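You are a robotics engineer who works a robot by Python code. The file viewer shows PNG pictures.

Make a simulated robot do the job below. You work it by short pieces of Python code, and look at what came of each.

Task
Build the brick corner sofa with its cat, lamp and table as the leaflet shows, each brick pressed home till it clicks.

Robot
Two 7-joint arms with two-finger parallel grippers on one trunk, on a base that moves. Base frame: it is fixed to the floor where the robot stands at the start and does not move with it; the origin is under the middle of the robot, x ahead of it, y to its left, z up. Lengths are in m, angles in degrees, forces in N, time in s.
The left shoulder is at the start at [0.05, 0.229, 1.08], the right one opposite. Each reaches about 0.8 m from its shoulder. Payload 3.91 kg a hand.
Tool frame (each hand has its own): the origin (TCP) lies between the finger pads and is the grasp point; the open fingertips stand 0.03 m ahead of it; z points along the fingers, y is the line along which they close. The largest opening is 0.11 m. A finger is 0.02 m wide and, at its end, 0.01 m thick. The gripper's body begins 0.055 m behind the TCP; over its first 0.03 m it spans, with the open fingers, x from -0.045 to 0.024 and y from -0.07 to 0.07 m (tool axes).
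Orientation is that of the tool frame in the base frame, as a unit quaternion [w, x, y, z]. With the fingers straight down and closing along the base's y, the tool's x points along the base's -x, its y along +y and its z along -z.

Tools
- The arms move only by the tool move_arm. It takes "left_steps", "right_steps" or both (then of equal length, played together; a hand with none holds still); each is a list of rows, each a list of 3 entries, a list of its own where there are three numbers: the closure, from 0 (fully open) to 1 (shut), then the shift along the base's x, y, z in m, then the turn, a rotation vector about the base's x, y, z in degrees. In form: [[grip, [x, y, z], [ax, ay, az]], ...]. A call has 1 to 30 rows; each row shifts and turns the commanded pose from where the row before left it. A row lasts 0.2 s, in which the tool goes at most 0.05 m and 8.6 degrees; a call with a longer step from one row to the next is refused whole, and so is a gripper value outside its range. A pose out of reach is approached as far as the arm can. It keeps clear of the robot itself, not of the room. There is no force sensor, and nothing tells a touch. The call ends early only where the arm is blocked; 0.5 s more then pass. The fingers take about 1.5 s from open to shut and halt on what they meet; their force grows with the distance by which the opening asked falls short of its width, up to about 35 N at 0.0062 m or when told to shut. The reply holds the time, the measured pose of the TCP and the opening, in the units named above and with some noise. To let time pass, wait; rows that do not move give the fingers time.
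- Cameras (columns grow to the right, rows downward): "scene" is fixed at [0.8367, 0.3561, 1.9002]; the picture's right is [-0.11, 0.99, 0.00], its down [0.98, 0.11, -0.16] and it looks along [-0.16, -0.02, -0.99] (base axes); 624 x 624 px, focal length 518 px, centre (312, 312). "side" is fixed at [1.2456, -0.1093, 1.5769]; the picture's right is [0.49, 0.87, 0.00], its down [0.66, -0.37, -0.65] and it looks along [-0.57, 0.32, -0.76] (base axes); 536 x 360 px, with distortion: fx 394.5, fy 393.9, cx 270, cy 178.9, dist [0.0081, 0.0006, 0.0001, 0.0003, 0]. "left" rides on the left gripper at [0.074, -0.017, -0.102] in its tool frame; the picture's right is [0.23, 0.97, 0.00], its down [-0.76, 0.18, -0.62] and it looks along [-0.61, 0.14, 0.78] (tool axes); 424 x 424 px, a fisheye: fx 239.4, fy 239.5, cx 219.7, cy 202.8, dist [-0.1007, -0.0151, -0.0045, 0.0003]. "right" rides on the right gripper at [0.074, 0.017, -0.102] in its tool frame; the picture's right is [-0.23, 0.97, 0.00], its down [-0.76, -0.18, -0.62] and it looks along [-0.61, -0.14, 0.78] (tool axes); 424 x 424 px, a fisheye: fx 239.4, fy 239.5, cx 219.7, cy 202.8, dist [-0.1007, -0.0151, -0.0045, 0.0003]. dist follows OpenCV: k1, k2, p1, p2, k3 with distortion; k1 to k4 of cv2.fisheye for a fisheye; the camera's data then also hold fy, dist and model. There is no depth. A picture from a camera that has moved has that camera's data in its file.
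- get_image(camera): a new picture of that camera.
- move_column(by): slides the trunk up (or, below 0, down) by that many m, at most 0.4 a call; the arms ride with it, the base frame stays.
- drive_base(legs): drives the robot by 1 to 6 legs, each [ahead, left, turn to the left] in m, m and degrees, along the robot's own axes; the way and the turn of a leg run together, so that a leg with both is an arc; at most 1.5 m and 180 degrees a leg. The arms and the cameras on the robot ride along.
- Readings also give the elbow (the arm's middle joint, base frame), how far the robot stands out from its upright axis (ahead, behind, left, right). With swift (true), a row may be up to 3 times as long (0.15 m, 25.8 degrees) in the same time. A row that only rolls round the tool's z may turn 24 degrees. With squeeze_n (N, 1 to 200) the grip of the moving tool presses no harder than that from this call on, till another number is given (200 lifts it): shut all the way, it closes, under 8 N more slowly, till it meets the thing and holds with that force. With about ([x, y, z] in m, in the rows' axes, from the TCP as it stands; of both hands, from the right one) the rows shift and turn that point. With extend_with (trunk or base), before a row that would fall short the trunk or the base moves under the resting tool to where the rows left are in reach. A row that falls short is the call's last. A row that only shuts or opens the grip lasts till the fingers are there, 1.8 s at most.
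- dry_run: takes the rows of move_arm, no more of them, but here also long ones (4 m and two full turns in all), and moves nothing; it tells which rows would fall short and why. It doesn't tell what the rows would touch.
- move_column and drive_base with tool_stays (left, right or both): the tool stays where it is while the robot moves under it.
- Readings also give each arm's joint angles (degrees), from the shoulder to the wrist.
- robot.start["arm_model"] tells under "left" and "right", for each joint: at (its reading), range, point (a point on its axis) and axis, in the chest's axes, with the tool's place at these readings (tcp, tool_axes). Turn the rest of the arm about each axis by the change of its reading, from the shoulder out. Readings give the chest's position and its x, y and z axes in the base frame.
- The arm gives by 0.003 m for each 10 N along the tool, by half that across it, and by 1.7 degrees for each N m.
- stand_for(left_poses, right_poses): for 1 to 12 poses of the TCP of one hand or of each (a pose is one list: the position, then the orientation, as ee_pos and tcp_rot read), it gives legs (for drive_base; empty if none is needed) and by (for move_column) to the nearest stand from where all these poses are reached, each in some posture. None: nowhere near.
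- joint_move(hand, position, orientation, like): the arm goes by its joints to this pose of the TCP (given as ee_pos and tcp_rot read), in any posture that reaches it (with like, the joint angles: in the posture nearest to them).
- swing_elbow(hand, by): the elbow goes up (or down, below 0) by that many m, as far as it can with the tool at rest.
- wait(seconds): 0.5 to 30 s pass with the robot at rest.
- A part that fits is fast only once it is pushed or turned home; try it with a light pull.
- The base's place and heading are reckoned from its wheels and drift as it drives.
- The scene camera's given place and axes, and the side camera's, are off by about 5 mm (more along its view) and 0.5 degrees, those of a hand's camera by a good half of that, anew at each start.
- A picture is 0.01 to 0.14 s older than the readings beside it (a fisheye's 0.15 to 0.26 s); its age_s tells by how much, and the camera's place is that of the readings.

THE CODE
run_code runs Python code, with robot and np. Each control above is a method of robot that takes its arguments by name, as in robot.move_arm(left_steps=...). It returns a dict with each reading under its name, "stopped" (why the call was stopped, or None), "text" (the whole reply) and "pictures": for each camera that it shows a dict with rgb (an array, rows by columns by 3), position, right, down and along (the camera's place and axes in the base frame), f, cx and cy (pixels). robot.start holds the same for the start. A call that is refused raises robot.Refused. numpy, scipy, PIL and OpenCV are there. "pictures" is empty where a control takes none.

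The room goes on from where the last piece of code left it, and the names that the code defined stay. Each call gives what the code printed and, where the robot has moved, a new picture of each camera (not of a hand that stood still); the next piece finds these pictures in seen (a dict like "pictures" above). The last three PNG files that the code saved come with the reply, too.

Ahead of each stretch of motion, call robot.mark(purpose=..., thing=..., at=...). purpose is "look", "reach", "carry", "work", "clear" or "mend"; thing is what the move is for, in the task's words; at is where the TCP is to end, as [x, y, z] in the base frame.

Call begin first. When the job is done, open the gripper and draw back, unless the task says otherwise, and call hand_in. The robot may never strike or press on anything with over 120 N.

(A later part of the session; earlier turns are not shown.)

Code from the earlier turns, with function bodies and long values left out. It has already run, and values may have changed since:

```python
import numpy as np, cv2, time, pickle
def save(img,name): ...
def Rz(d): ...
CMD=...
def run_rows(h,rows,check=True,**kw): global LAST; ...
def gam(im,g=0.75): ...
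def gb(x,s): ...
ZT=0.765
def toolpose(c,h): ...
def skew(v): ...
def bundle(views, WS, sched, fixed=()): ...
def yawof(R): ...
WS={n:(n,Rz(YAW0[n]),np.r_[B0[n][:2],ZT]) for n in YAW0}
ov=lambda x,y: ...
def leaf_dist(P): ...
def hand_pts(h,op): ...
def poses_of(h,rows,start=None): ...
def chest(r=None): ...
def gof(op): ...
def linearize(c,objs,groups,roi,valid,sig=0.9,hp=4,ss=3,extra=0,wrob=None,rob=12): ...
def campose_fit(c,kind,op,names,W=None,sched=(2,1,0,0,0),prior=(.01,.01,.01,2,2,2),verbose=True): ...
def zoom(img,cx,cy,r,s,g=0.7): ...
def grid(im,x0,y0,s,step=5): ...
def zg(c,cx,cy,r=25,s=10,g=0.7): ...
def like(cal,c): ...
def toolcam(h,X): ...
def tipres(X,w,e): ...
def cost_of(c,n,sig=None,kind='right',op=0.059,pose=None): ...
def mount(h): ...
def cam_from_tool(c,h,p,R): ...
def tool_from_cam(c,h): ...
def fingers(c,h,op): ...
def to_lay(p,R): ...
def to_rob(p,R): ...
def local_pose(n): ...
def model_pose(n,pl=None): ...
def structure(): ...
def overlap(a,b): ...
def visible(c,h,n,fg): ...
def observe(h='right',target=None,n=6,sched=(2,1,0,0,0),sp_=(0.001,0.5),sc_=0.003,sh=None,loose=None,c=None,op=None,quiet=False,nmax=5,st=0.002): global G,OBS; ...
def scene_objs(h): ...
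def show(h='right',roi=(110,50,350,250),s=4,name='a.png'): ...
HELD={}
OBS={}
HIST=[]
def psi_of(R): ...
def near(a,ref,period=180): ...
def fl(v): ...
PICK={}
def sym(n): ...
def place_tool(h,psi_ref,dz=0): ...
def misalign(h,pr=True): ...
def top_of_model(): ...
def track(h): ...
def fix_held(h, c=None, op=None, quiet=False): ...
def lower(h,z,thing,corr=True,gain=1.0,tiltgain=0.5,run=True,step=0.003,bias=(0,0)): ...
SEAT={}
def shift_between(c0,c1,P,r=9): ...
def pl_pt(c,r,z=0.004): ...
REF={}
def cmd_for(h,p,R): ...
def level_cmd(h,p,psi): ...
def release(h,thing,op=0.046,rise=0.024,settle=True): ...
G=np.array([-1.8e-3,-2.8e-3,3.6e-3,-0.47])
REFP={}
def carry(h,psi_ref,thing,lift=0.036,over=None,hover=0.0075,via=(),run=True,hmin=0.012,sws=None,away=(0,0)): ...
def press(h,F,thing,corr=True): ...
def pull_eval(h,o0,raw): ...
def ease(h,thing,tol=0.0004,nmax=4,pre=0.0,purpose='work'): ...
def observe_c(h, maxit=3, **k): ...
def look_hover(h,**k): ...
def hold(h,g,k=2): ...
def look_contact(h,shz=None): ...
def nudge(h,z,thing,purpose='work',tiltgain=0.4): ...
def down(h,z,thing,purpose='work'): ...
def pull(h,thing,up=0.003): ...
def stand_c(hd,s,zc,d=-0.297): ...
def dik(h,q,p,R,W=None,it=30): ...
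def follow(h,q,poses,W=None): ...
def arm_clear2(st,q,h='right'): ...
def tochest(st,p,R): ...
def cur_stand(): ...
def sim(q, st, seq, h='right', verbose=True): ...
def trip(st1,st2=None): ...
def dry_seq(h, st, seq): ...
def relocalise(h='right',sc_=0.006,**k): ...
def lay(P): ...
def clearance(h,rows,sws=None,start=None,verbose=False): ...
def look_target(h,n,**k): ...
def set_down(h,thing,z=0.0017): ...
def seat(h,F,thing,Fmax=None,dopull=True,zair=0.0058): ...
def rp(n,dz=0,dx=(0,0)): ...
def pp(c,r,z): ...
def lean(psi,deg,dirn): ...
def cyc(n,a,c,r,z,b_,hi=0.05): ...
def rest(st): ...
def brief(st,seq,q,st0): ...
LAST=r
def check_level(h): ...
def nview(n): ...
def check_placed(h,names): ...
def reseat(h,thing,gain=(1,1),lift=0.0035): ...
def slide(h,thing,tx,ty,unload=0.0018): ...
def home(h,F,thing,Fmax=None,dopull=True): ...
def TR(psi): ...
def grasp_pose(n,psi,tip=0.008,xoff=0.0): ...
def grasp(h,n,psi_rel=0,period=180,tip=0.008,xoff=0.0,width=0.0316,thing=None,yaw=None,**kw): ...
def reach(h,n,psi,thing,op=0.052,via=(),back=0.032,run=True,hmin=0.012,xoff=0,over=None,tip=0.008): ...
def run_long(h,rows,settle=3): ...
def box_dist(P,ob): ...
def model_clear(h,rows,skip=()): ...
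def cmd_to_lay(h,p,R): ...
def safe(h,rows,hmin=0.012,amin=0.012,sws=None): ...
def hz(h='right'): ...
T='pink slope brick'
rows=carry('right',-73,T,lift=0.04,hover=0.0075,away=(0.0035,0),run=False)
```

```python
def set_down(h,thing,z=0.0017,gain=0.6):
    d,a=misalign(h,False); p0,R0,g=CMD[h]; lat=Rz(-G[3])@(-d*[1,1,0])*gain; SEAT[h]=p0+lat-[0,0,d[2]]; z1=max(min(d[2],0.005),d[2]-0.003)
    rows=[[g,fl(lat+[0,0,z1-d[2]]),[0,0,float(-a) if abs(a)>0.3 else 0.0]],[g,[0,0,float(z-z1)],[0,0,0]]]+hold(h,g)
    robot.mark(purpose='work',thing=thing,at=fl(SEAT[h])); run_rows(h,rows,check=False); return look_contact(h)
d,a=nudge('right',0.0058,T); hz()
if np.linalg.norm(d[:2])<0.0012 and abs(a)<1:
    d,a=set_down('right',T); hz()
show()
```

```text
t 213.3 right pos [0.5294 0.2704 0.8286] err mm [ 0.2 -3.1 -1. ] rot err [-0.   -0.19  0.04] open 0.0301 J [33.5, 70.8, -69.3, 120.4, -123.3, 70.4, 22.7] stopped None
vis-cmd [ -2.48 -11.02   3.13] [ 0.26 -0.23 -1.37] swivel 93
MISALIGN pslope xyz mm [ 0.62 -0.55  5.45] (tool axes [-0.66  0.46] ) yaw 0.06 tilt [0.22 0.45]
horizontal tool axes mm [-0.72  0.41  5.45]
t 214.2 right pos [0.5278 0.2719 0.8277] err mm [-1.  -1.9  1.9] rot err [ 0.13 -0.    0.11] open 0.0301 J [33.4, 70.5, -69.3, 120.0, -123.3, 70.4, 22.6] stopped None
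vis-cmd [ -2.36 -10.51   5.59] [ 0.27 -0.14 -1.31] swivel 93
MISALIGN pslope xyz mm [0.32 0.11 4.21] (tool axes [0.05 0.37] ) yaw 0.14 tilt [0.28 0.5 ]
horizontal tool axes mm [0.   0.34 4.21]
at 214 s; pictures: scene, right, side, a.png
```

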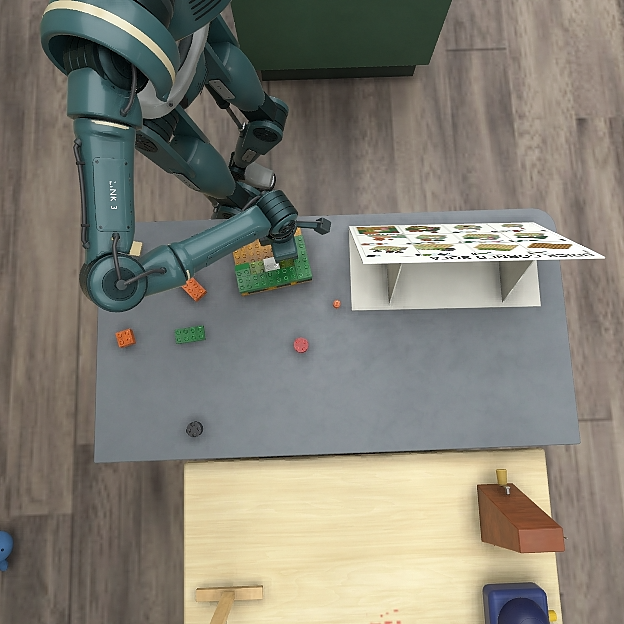

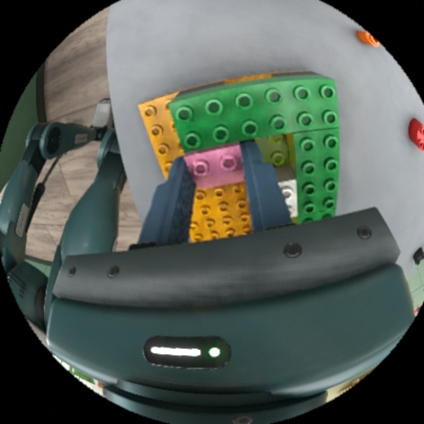

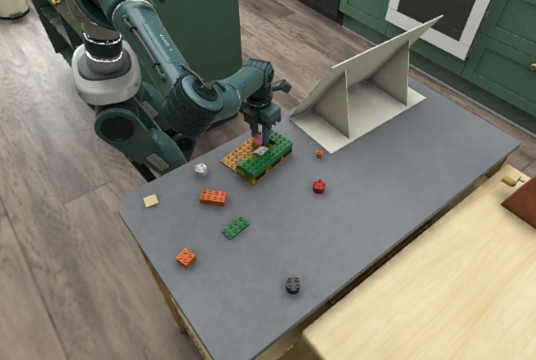

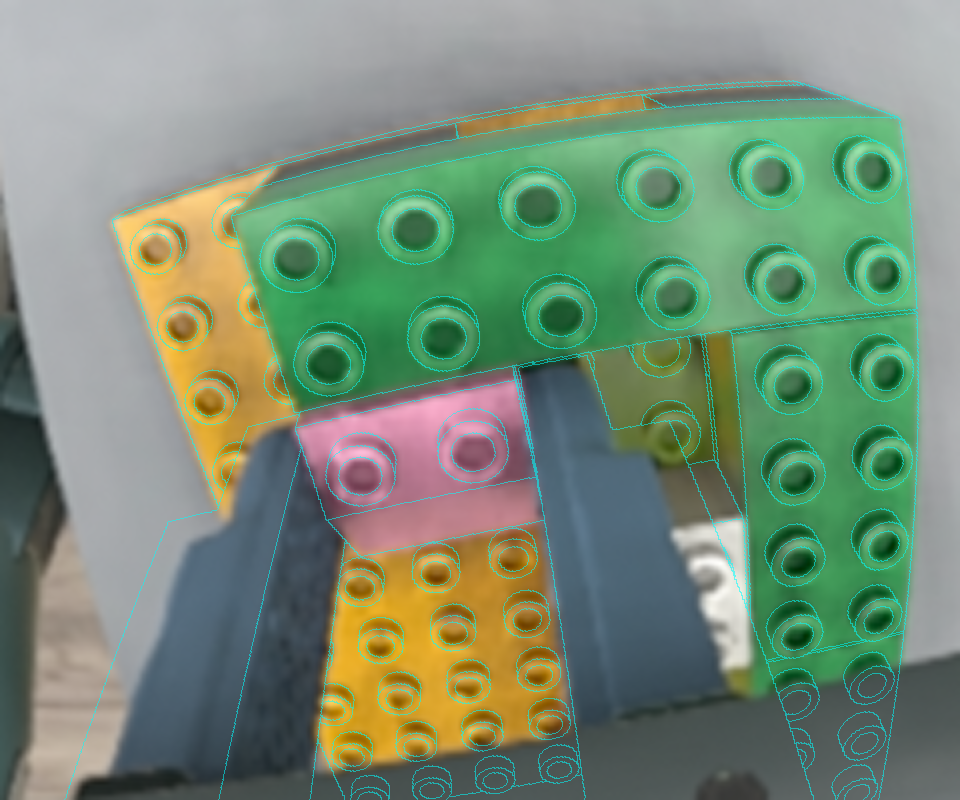

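```python
H0=HELD['right']
o=observe_c('right',sh=(0.001,0.0006,0.001,0.6,0.6,0.4),sp_=(0.002,1),n=10); misalign('right'); hz(); print(np.round(HELD['right'][2]*1e3,2), np.round(H0[2]*1e3,2))
show(roi=(160,110,280,200),s=8)
```

```text
MISALIGN pslope xyz mm [0.36 0.18 4.76] (tool axes [0.11 0.43] ) yaw -0.01 tilt [0.02 1.05]
horizontal tool axes mm [0.05 0.4  4.76]
[-1.62 -0.28 36.02] [-1.67 -0.35 36.57]
at 214 s; pictures: a.png
```

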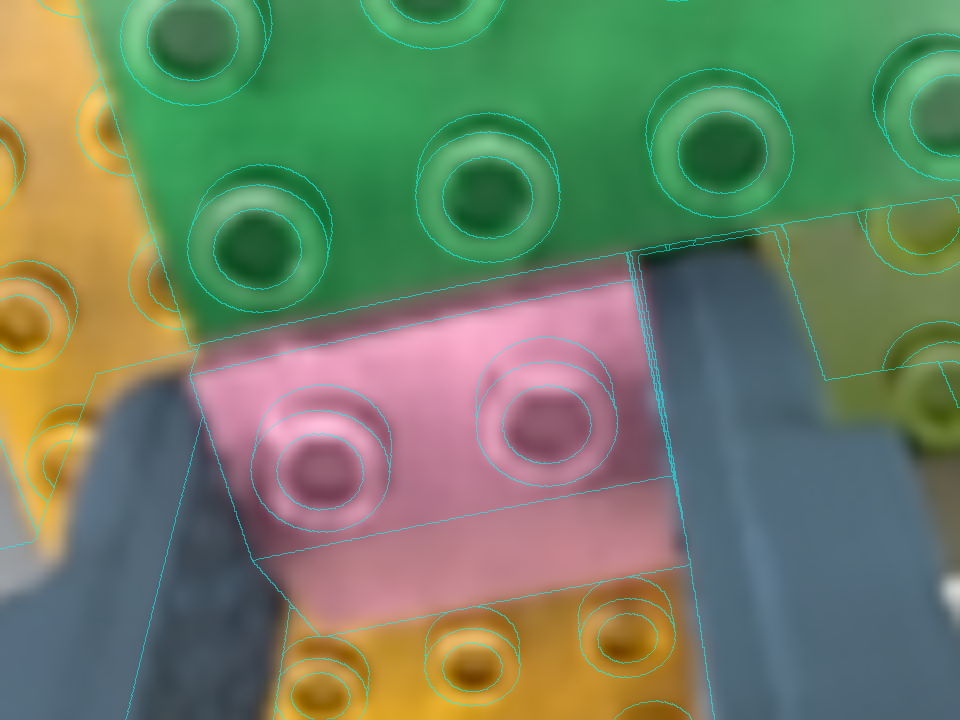

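```python
HELD['right']=H0
SEAT['right']=SEAT['right']+Rz(-G[3])@(Rz(-73)@[0,-0.0003,0])
def down(h,z,thing,purpose='work'):
    p0,R0,g=CMD[h]; dz=SEAT[h][2]+z-p0[2]; k=max(1,int(np.ceil(abs(dz)/0.003))); lat=(SEAT[h]-p0)*[1,1,0]
    rows=[[g,fl(np.array([0,0,dz/k])+(lat if i==0 else 0)),[0,0,0]] for i in range(k)]
    robot.mark(purpose=purpose,thing=thing,at=fl(SEAT[h])); run_rows(h,rows+hold(h,g),check=False)
print((SEAT['right']-CMD['right'][0])*1e3)
try:
    home('right',28,T)
except RuntimeError as e: print('ERR',e)
hz(); show()
```

```text
[-0.28488674 -0.09401886 -1.7       ]
t 215.5 right pos [0.5278 0.2722 0.8274] err mm [-0.7 -1.5 11.7] rot err [-0.12  0.04 -0.05] open 0.0301 J [33.4, 70.3, -69.1, 119.5, -122.9, 70.5, 22.2] stopped None
vis-cmd [-2.11 -9.86 15.37] [ 0.08 -0.06 -1.41] swivel 93
MISALIGN pslope xyz mm [0.33 0.27 3.93] (tool axes [0.19 0.42] ) yaw 0.31 tilt [0.34 0.74]
held [-1.64 -0.31 36.54]
ERR not home
horizontal tool axes mm [0.15 0.4  3.93]
at 216 s; pictures: scene, side, a.png
```

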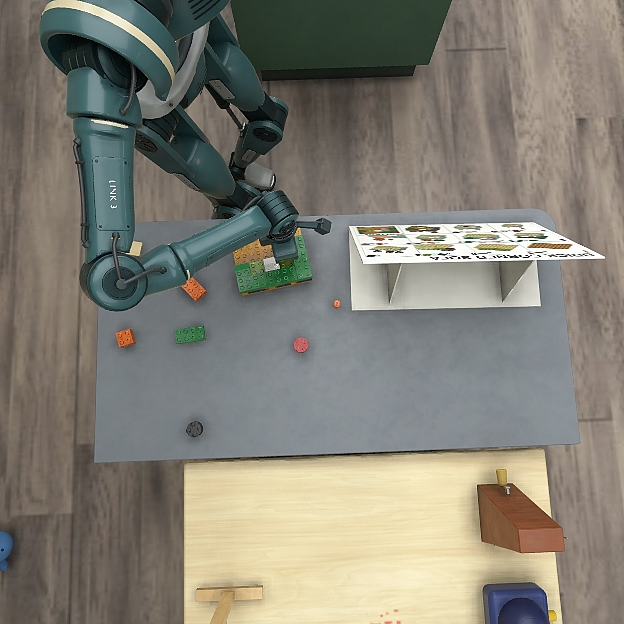

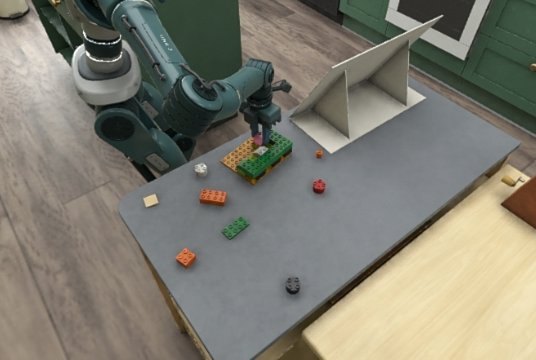

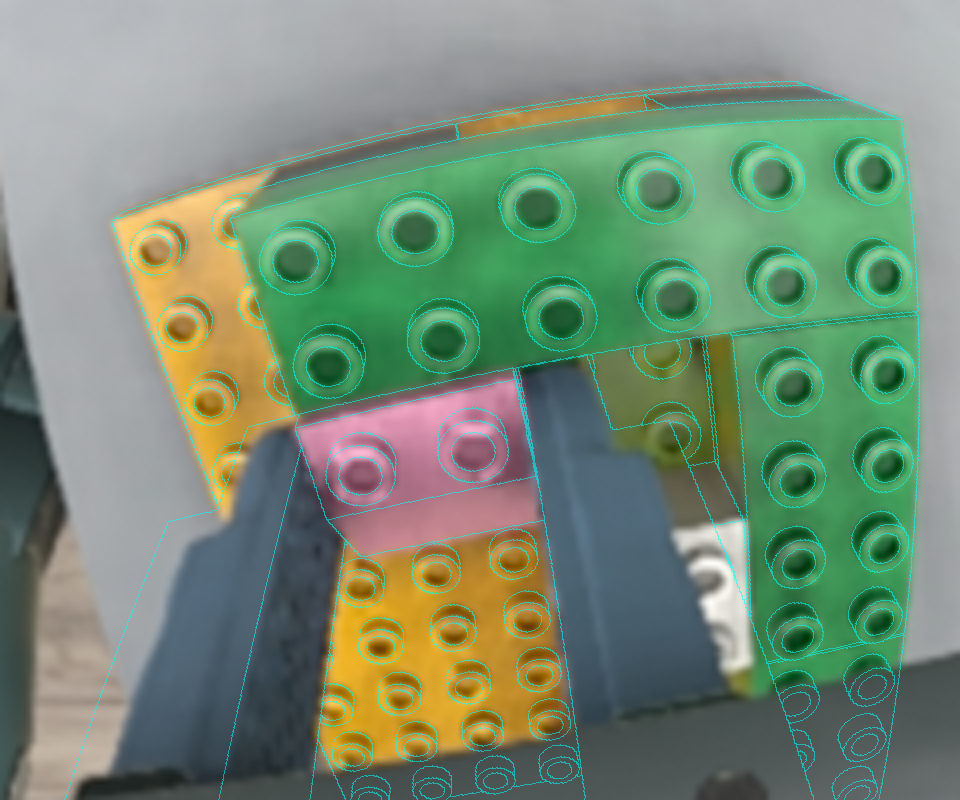

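```python
def reslide(h,thing,tx,ty,yaw=0.0,zl=0.0036,z=0.0017,purpose='work'):
    p0,R0,g=CMD[h]; ps=psi_of(R0); lat=Rz(ps)@[-tx,ty,0]; SEAT[h]=SEAT[h]+lat; dz=SEAT[h][2]+zl-p0[2]; k=max(1,int(np.ceil(abs(dz)/0.005)))
    rows=[[g,[0,0,float(dz/k)],[0,0,0]]]*k+[[g,fl(lat/2),[0,0,yaw/2]]]*2+[[g,[0,0,z-zl],[0,0,0]]]+hold(h,g)
    robot.mark(purpose=purpose,thing=thing,at=fl(SEAT[h])); run_rows(h,rows,check=False); return look_contact(h)
d,a=reslide('right',T,-0.0002,-0.0008,yaw=-0.2,purpose='mend'); hz()
```

```text
t 217.3 right pos [0.5266 0.2712 0.8257] err mm [-1.2 -2.  -0.1] rot err [ 0.22 -0.07  0.15] open 0.0301 J [33.1, 70.4, -69.2, 120.1, -123.7, 70.4, 22.9] stopped None
vis-cmd [ -2.35 -10.13   4.55] [ 0.31 -0.17 -1.23] swivel 93
MISALIGN pslope xyz mm [-0.28 -0.36  3.24] (tool axes [-0.21 -0.36] ) yaw 0.06 tilt [0.22 0.51]
horizontal tool axes mm [-0.25 -0.39  3.24]
at 217 s; pictures: scene, side
```

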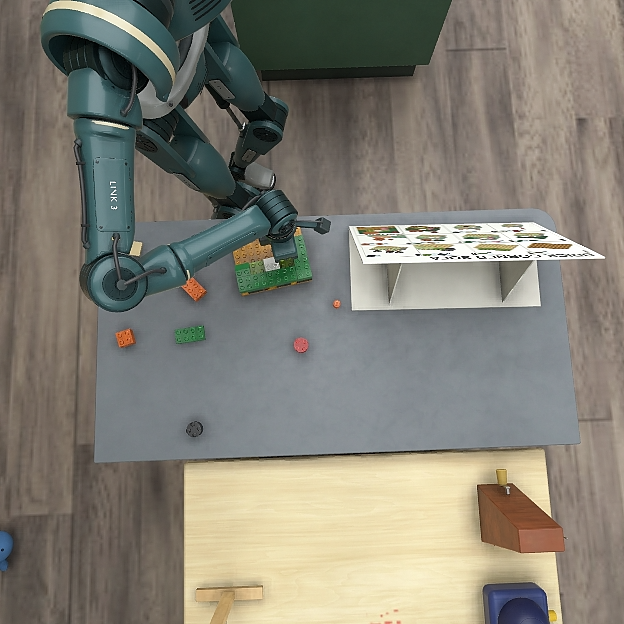

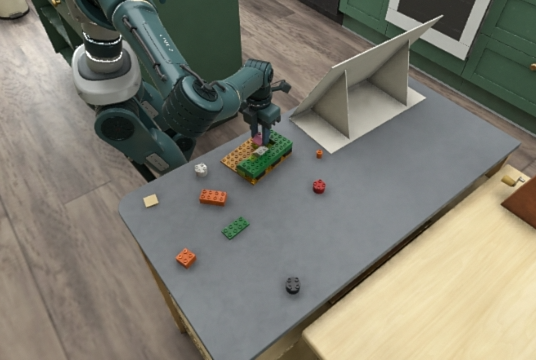

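```python
try:
    home('right',28,T)
except RuntimeError as e: print('ERR',e)
hz(); show()
```

```text
t 218.6 right pos [0.5257 0.2712 0.8232] err mm [-2.1 -2.   7.5] rot err [ 0.16 -0.16  0.15] open 0.0301 J [32.9, 69.9, -69.3, 119.3, -124.0, 70.2, 22.7] stopped None
vis-cmd [ -2.14 -10.2   11.2 ] [ 0.27 -0.24 -1.2 ] swivel 93
MISALIGN pslope xyz mm [-0.09 -0.5  -0.37] (tool axes [-0.45 -0.25] ) yaw 0.16 tilt [0.18 0.46]
held [-1.88 -0.21 36.66]
t 219.5 right pos [0.5256 0.2725 0.8267] err mm [-2.2 -0.7 -0.9] rot err [0.13 0.   0.15] open 0.0301 J [33.0, 70.4, -69.0, 120.2, -123.6, 70.4, 22.8] stopped None
PULL: gap opened 0.0 mm; err [1.28 1.28 6.25] camera moved against loose bricks [-0.1 -0.   2.9]
horizontal tool axes mm [-0.44 -0.25 -0.37]
at 220 s; pictures: scene, side, a.png
```

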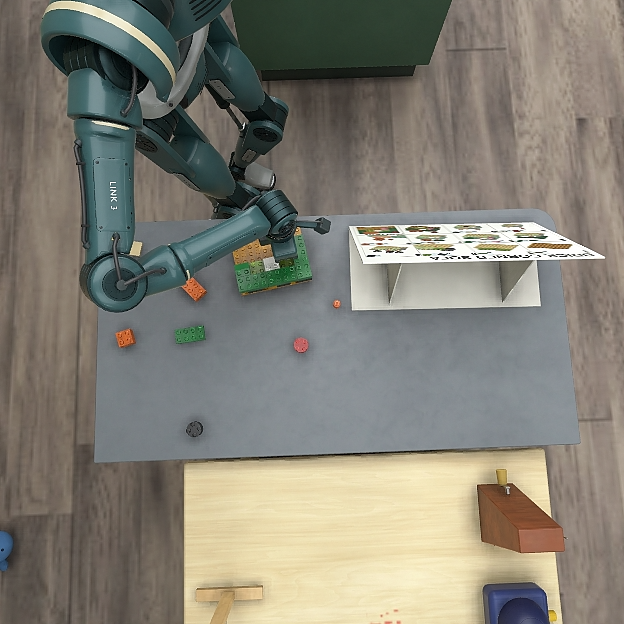

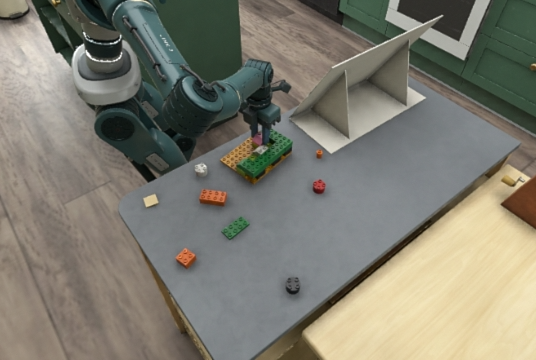

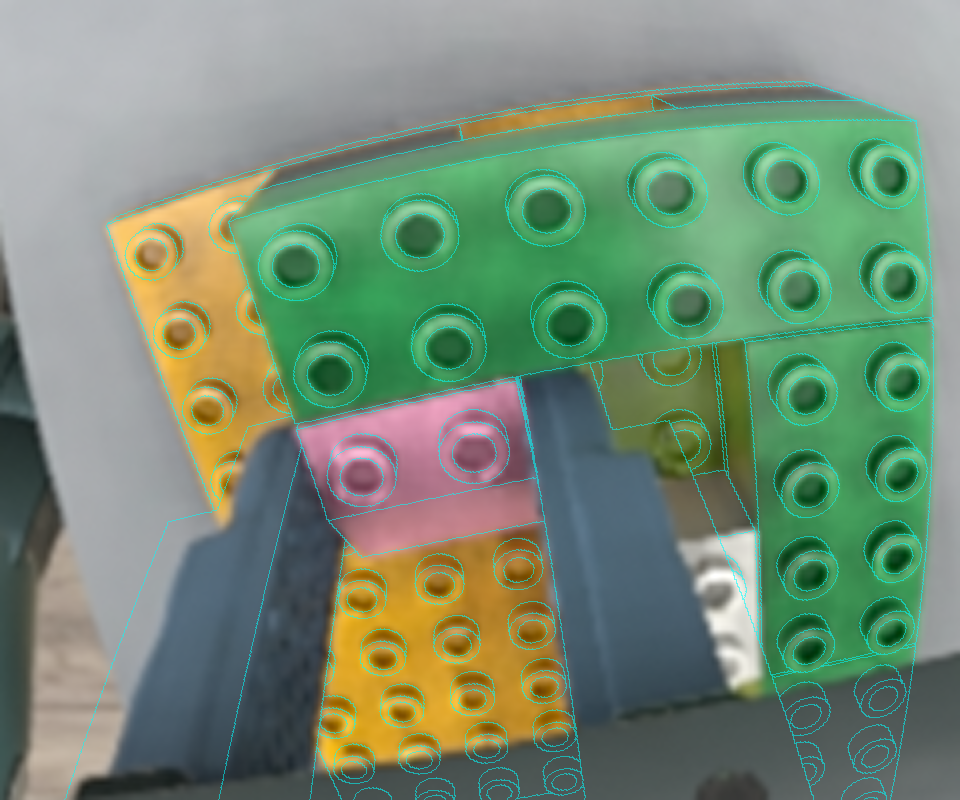

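```python
r=release('right',T); T='green plate'
rows=reach('right','gplate',-75,T,run=False,xoff=-0.0088,tip=0.0012,back=0.036)
model_clear('right',rows); clearance('right',rows,verbose=True)
print(robot.dry_run(right_steps=rows[:30])['text'])
```

```text
t 221.0 right pos [0.5264 0.2729 0.8461] err mm [-1.4 -0.3 -1.3] rot err [-0.35 -0.08  0.08] open 0.0464 J [34.5, 71.6, -67.6, 122.6, -121.1, 73.2, 22.9] stopped None
clear hand 57 arm 146 rows 11
psi -70 -> -75
fingers to bricks [14, 16, 16, 16, 16, 24, 43, 42, 44, 35, 30]
hand [ 57  69  91 119 149 181 213 246 267 277 283] arm [146 158 178 201 226 254 284 315 333 340 345] margin 19 q end [ 22 106 -85 106 -89  27 -25] sw 148
every row is in reach
at 221 s; pictures: scene, right, side
```

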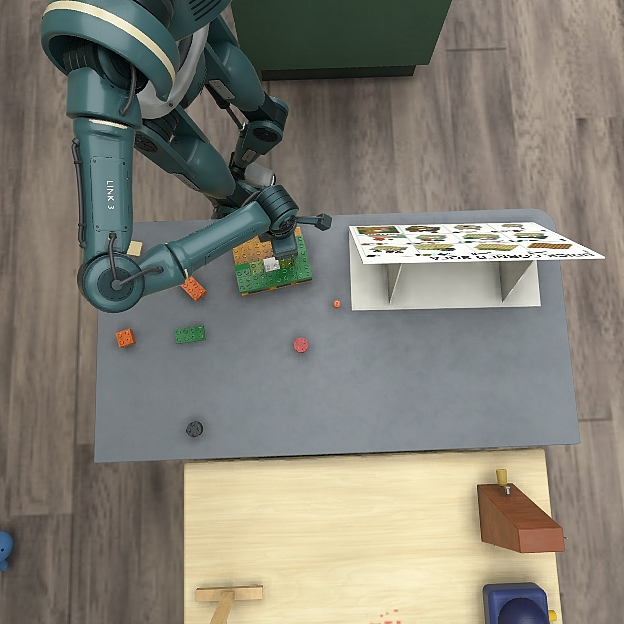

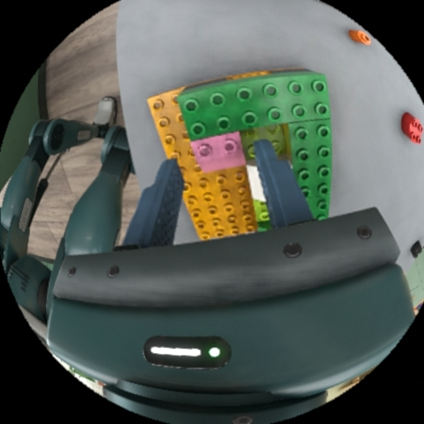

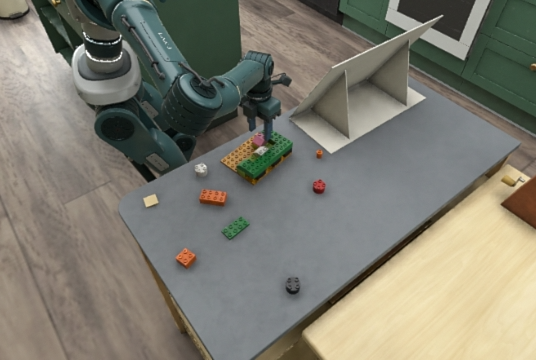

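```python
r=reach('right','gplate',-75,T,xoff=-0.0088,tip=0.0012,back=0.024); look_target('right','gplate'); show()
o=OBS['right']; print('tip above table by vision',(o['p'][2]-0.03-ZT)*1e3,'reading z',LAST['right_ee_pos'], 'cmd',CMD['right'][0])
for n in PICK: print(n, np.round(PICK[n][0],4), np.round(PICK[n][1],4))
```

```text
clear hand 58 arm 146 rows 11
psi -70 -> -75
t 223.8 right pos [0.7446 0.0877 0.8172] err mm [-0.4  0.6  0.4] rot err [-0.32 -0.05  0.12] open 0.0525 J [21.7, 104.2, -85.3, 105.1, -91.2, 26.4, -22.9] stopped None
vis-cmd [ -4.97 -13.77   4.27] [ 0.01 -0.23 -1.24] swivel 148
target in tool [ 6.8 -2.6 56.1] yaw 104.5 psi -75.1
tip above table by vision 26.084219542259923 reading z [0.7446, 0.0877, 0.8172] cmd [0.74500232 0.08706417 0.81681598]
lime4b [0.6652 0.3266 0.798 ] [0.6634 0.3227 0.803 ]
lime4a [ 0.6365 -0.0231  0.7972] [ 0.632 -0.024  0.803]
lime2 [0.7238 0.2152 0.7981] [0.7202 0.211  0.803 ]
k1 [ 0.5393 -0.0097  0.797 ] [ 0.5361 -0.0082  0.803 ]
k2 [0.7372 0.398  0.7985] [0.7333 0.3913 0.803 ]
k4 [0.6895 0.6102 0.7981] [0.6905 0.6028 0.803 ]
k3 [0.7136 0.507  0.7996] [0.7139 0.5012 0.803 ]
g6 [ 0.8629 -0.0032  0.7987] [ 0.8558 -0.0189  0.803 ]
g4a [0.8429 0.2537 0.7997] [0.8403 0.2371 0.803 ]
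g4b [0.9309 0.2356 0.797 ] [0.9273 0.2181 0.803 ]
gslope [0.9548 0.0607 0.7998] [0.9468 0.0423 0.8025]
wslope [0.5402 0.3729 0.7989] [0.5411 0.363  0.8025]
pslope [0.791  0.1669 0.7978] [0.7858 0.1514 0.8025]
at 224 s; pictures: scene, right, side, a.png
```

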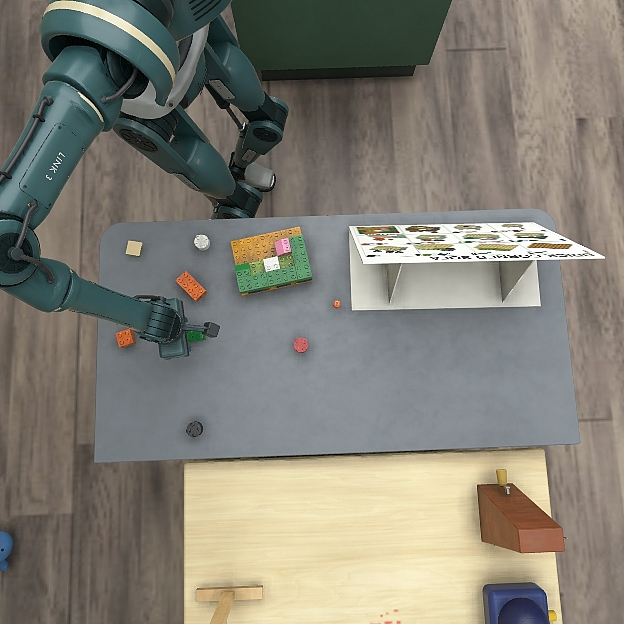

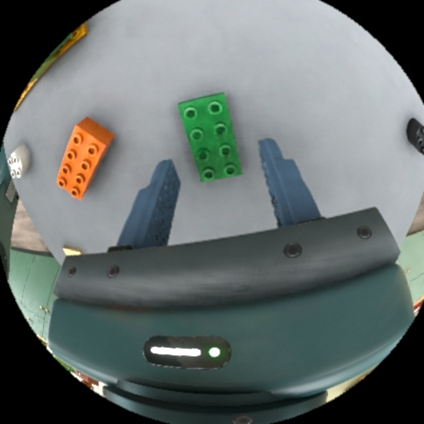

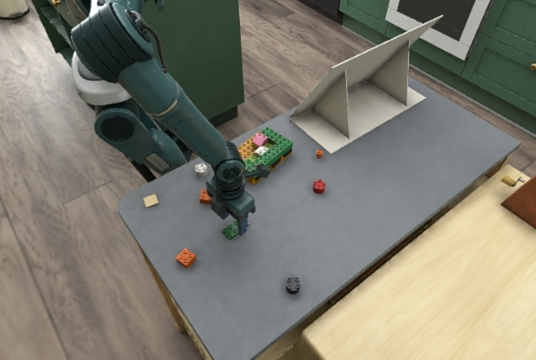

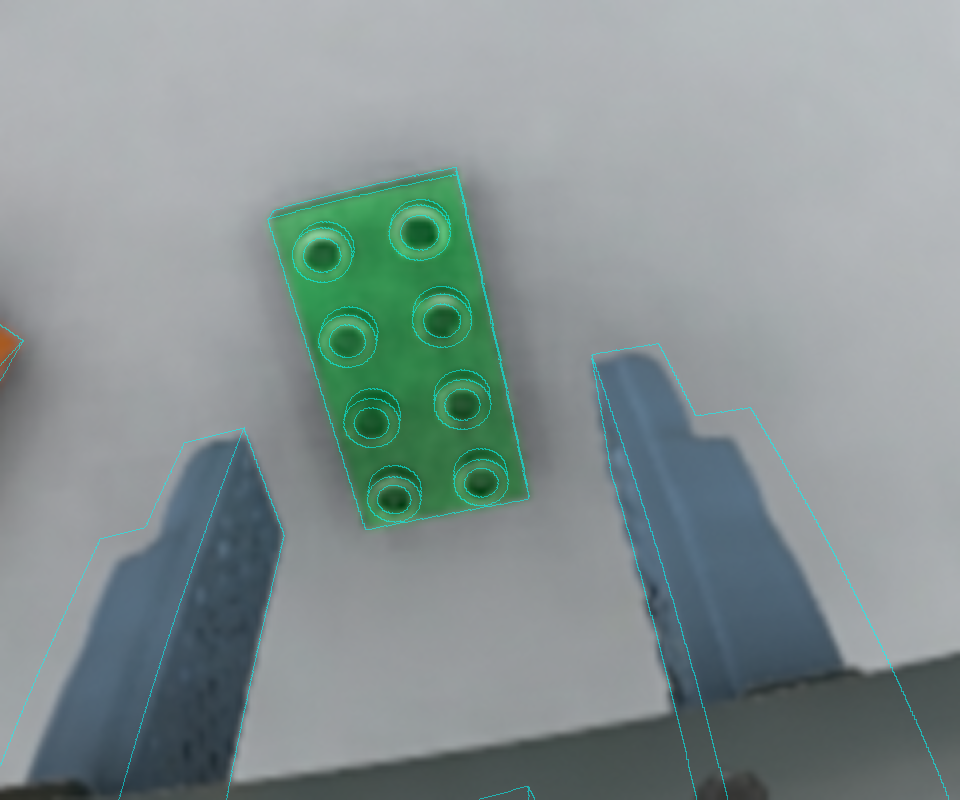

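```python
r=grasp('right','gplate',tip=0.0018,xoff=-0.0088,thing=T); fix_held('right',quiet=True); track('right'); show()
rows=carry('right',-73,T,lift=0.04,hover=0.0075,run=False)
model_clear('right',rows); clearance('right',rows,verbose=True); print(robot.dry_run(right_steps=rows[:30])['text'])
```

```text
clear hand 287 arm 346 rows 4
t 225.7 right pos [0.7429 0.0833 0.7925] err mm [-0.3 -1.1 -0. ] rot err [-0.39 -0.14  0.1 ] open 0.0309 J [20.4, 100.4, -86.6, 102.3, -94.0, 24.1, -20.0] stopped None
HELD gplate [ 9.56  1.12 31.72] [1.7995e+02 2.0000e-02 9.0000e-02] brick moved [-0.05  0.85]
vis-cmd [ -6.   -13.89   4.39] [ 0.01 -0.09 -1.08] swivel 150
clear hand 19 arm 102 rows 12
psi -74 -> -71
fingers to bricks [45, 48, 43, 41, 38, 21, 21, 22, 23, 19, 11, 5]
held to bricks [53, 53, 51, 46, 23, 21, 20, 20, 21, 17, 9, 3]
hand [289 285 261 222 184 146 109  72  35  22  19  19] arm [347 346 324 288 253 218 184 150 119 107 103 102] margin 26 q end [  34   74  -62  112 -114   71   10] sw 94
every row is in reach
at 226 s; pictures: scene, right, side, a.png
```

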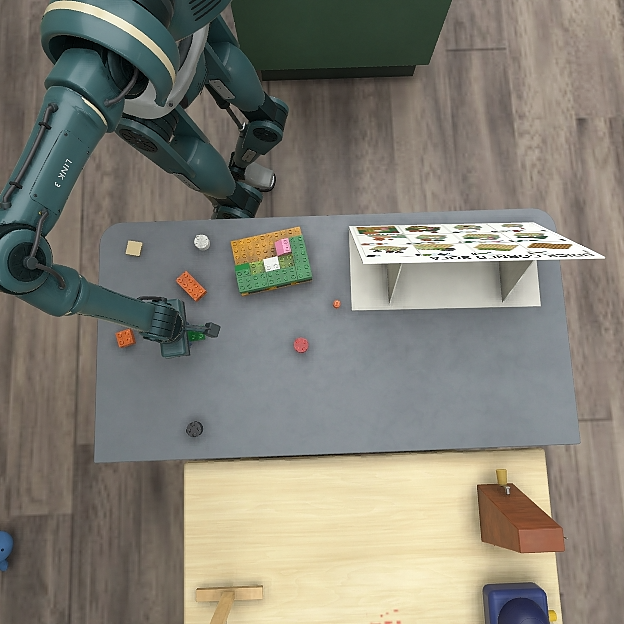

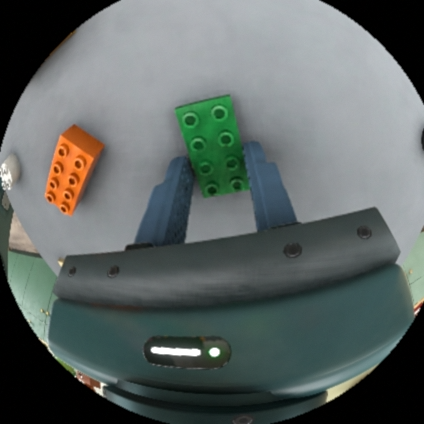

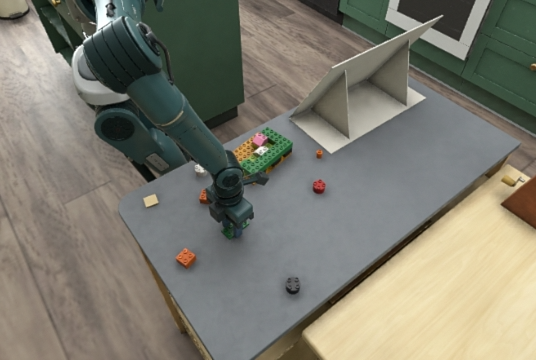

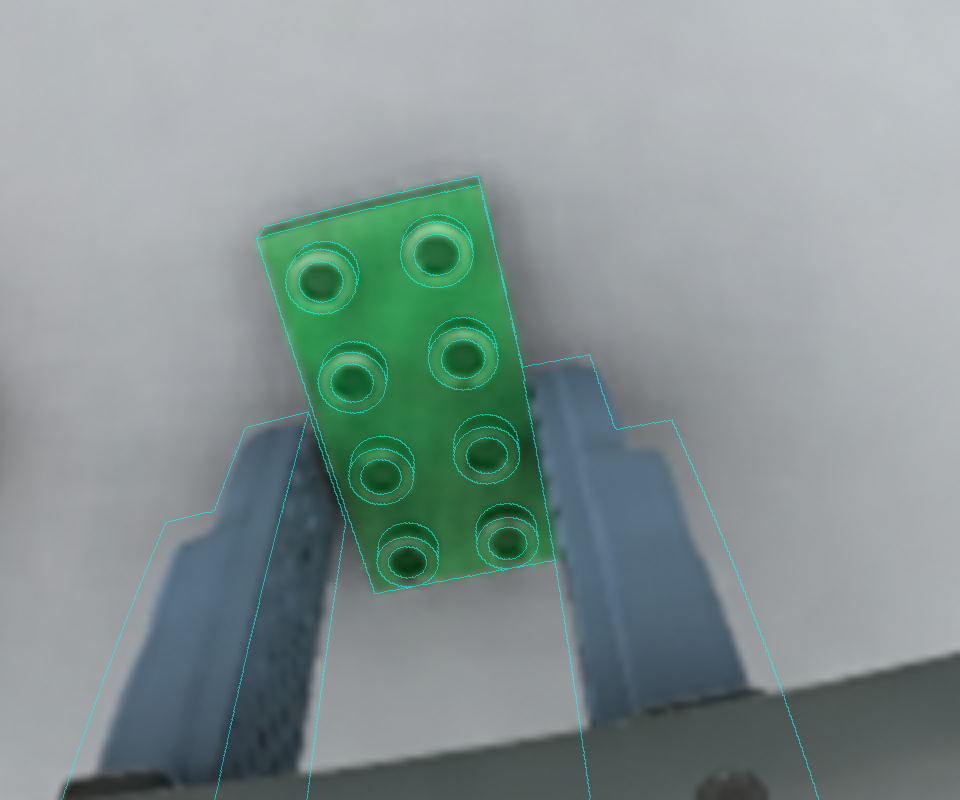

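```python
fix_held('right',quiet=True)
c=OBS['right']['raw']; im=c['rgb']
save(np.clip(gam(cv2.resize(im[130:215,160:280].astype(np.float32),None,fx=8,fy=8,interpolation=cv2.INTER_CUBIC).clip(0,255),0.7),0,255).astype(np.uint8),'b.png')
show(roi=(160,130,280,215),s=8)
print({k:v for k,v in LAST.items() if 'right' in k})
```

```text
HELD gplate [ 9.56  1.12 31.72] [1.7995e+02 2.0000e-02 8.0000e-02] brick moved [-0.19  1.52]
{'right_ee_pos': [0.7429, 0.0833, 0.7925], 'right_tcp_rot': [0.003, 0.603, 0.798, -0.002], 'right_opening': 0.0309, 'right_joint angles': [20.4, 100.4, -86.6, 102.3, -94.0, 24.1, -20.0], 'right_elbow': [0.7119, -0.034, 1.2587], "right joints allow a turn about the tool's z of": [190.0, -150.0]}
at 226 s; pictures: b.png, a.png
```

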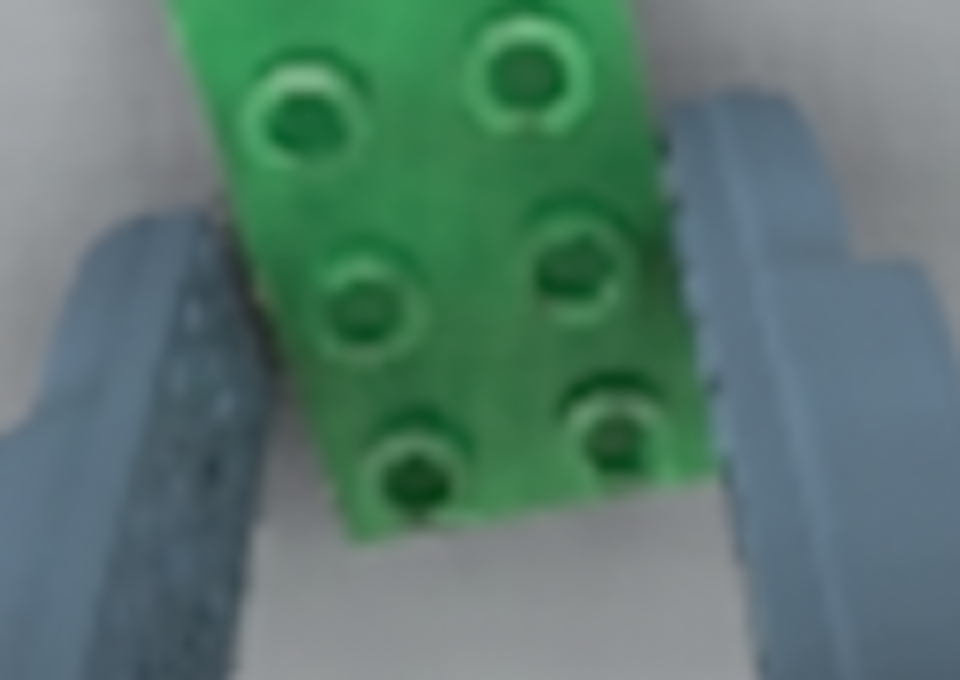

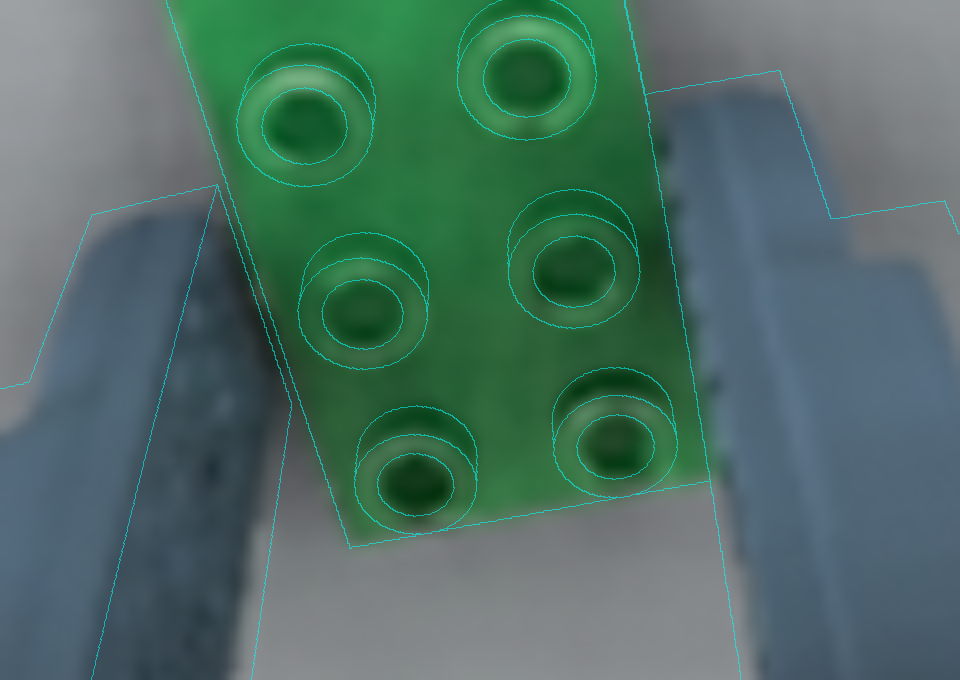

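```python
r_=robot.get_image(camera='right'); print(r_['text']); print([k for k in r_.keys()])
prev=[o for o in HIST if abs(o['op']-0.0301)<0.0002][-1]['raw']['rgb']
cur=OBS['right']['raw']['rgb']
def big(im): return np.clip(gam(cv2.resize(im[135:255,130:310].astype(np.float32),None,fx=5,fy=5,interpolation=cv2.INTER_CUBIC).clip(0,255),0.7),0,255).astype(np.uint8)
save(np.vstack([big(prev),big(cur)]),'b.png')
for y in (215,225,232):
    print(y,'prev',np.round(prev[y,184:197].mean(1)).astype(int),np.round(prev[y,246:259].mean(1)).astype(int))
    print(y,'cur ',np.round(cur[y,184:197].mean(1)).astype(int),np.round(cur[y,246:259].mean(1)).astype(int))
```

```text
taken
['stopped', 'text', 'taken', 'pictures']
215 prev [ 47  42  35  42  48  46  47  63  89 114 128 131 130] [60 69 81 90 88 80 72 66 64 64 64 64 62]
215 cur  [ 45  49  47  50  79 115 125 124 123 122 122 122 123] [124 124 124 123 124 125 126 123 101  75  68  67  64]
225 prev [41 38 33 36 41 50 72 82 80 75 73 73 78] [ 90  93 102 112 109  92  69  61  58  54  53  52  51]
225 cur  [ 41  41  50  90 122 131 130 128 128 128 128 128 128] [128 128 128 128 127 127 127 128 128 114  83  70  65]
232 prev [ 44  45  42  40  65 104 114 101  74  70  88 124 155] [ 97  99 103 105 103  96  81  58  50  51  53  53  54]
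232 cur  [ 39  61 101 124 131 130 130 130 130 131 131 131 131] [127 125 124 122 121 115 109 101  93  86  76  59  50]
at 226 s; pictures: b.png
```

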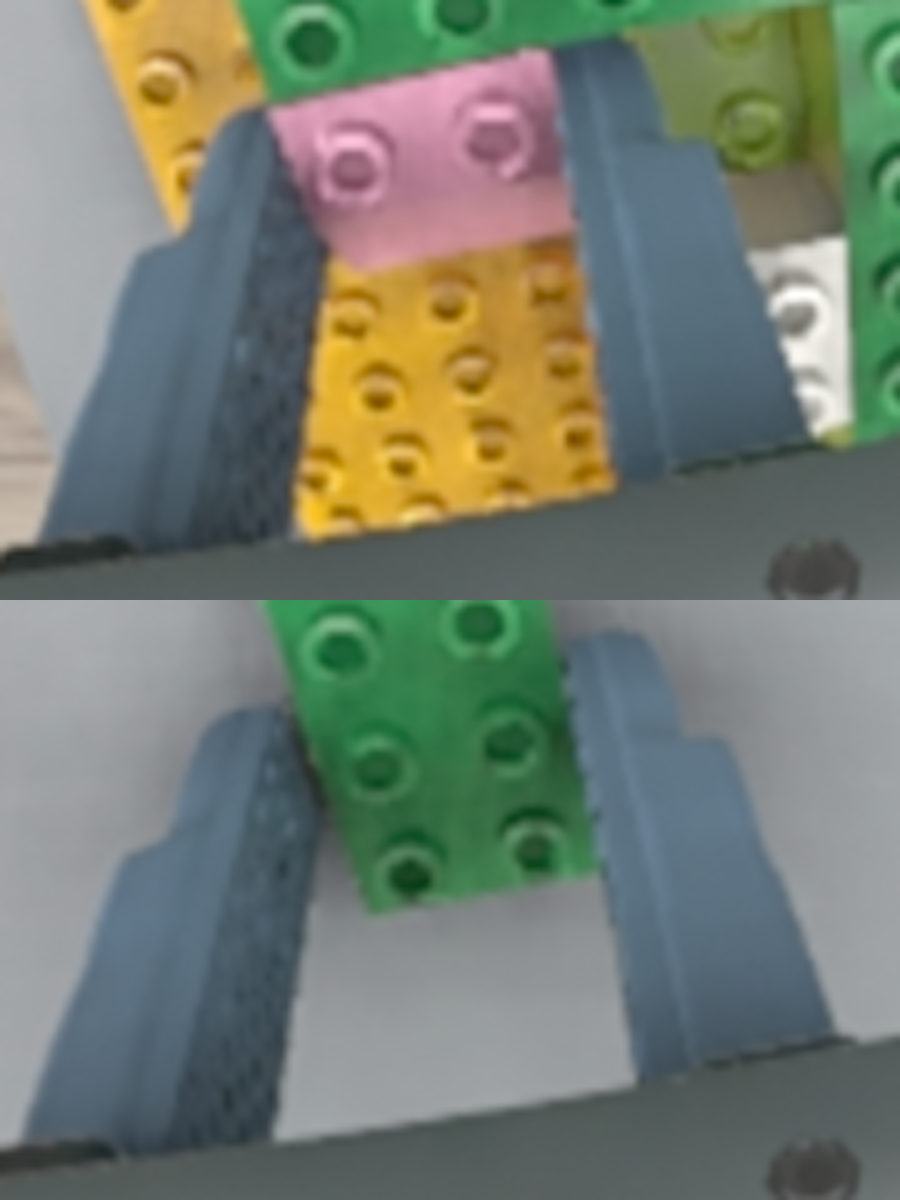

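```python
n,Rl,tl=HELD['right']; tl=tl.copy(); tl[1]=-0.0001; HELD['right']=(n,Rl,tl)
r=carry('right',-73,T,lift=0.04,hover=0.0075)
o=observe_c('right',sh=(0.001,0.0007,0.0005,0.6,0.6,0.4),sp_=(0.002,1)); REF['right']=o; REFP['right']=(o,WS['plate']); track('right'); misalign('right'); hz(); print(np.round(HELD['right'][2]*1e3,2)); show()
```

```text
clear hand 18 arm 101 rows 12
psi -74 -> -71
t 228.8 right pos [0.5847 0.2978 0.8459] err mm [-2.9 -2.3  0.3] rot err [ 0.12 -0.23  0.19] open 0.0307 J [35.0, 73.9, -64.1, 112.5, -114.4, 70.3, 10.3] stopped None
vis-cmd [ -2.1  -13.51   3.96] [ 0.54 -0.19 -1.05] swivel 95
MISALIGN gplate xyz mm [ 0.43 -1.19  8.22] (tool axes [-1.2   0.08] ) yaw 0.23 tilt [-0.04 -0.17]
horizontal tool axes mm [-1.26  0.03  8.22]
[ 9.650e+00 -2.000e-02  3.166e+01]
at 229 s; pictures: scene, right, side, a.png
```

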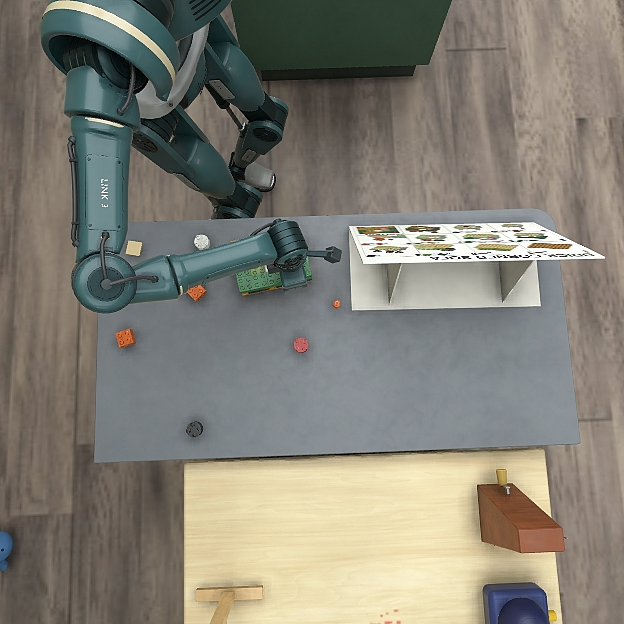

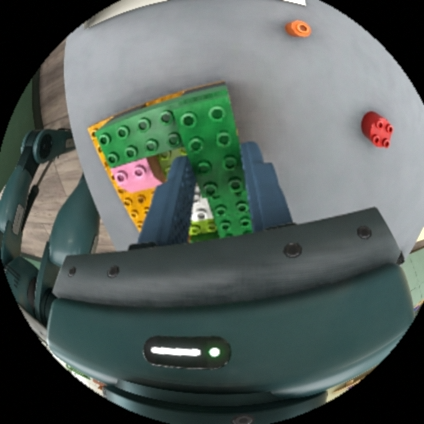

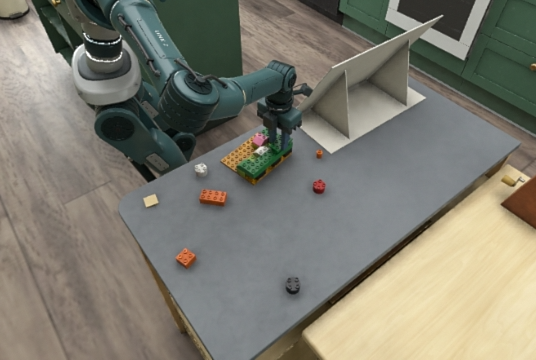

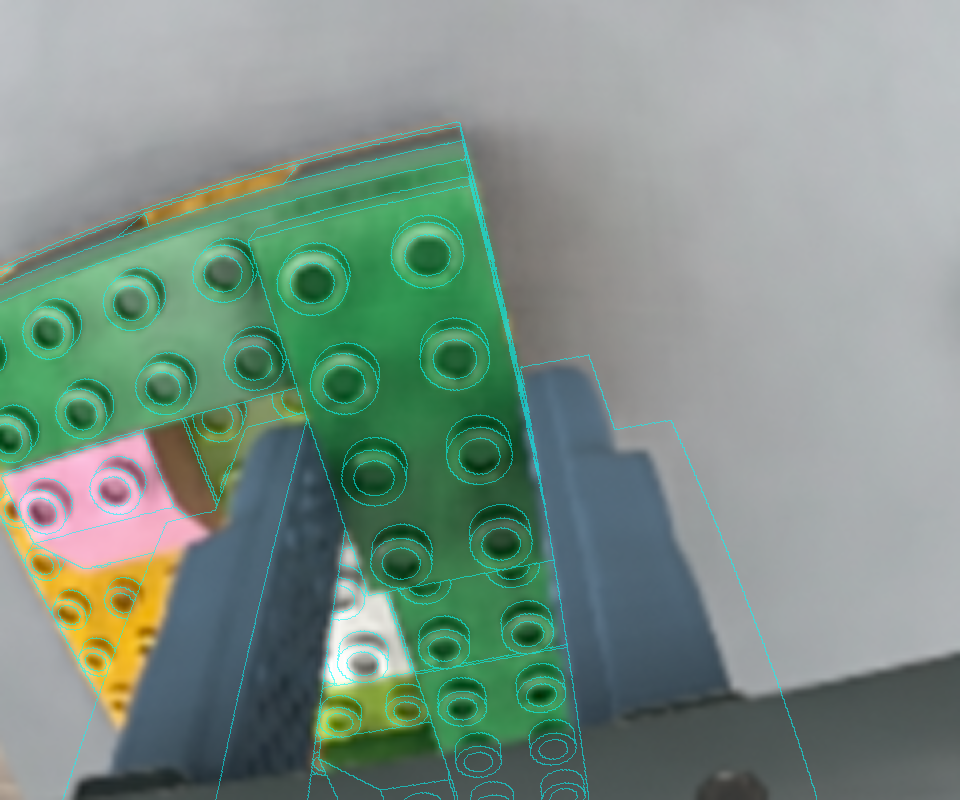

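```python
d,a=nudge('right',0.0056,T); hz()
if np.linalg.norm(d[:2])<0.0012 and abs(a)<1:
    d,a=set_down('right',T,gain=0.7); hz()
show()
```

```text
t 229.5 right pos [0.5864 0.2995 0.8423] err mm [-0.7 -1.8 -0.7] rot err [-0.32 -0.16  0.49] open 0.0307 J [35.2, 73.0, -64.2, 111.6, -114.4, 70.9, 10.0] stopped None
vis-cmd [ -2.3  -12.74   4.28] [ 0.18 -0.21 -0.81] swivel 95
MISALIGN gplate xyz mm [0.07 0.7  5.87] (tool axes [0.64 0.31] ) yaw 0.12 tilt [-0.18 -0.  ]
horizontal tool axes mm [0.64 0.29 5.87]
t 230.4 right pos [0.5856 0.2993 0.8408] err mm [-1.5 -1.5  1.9] rot err [-0.23 -0.23  0.49] open 0.0307 J [35.0, 72.9, -64.3, 111.3, -114.6, 70.6, 10.0] stopped None
vis-cmd [ -2.06 -12.49   6.26] [ 0.24 -0.3  -0.92] swivel 95
MISALIGN gplate xyz mm [-0.03  0.14  3.74] (tool axes [0.15 0.04] ) yaw 0.11 tilt [-0.27 -0.01]
horizontal tool axes mm [0.14 0.02 3.74]
at 230 s; pictures: scene, right, side, a.png
```

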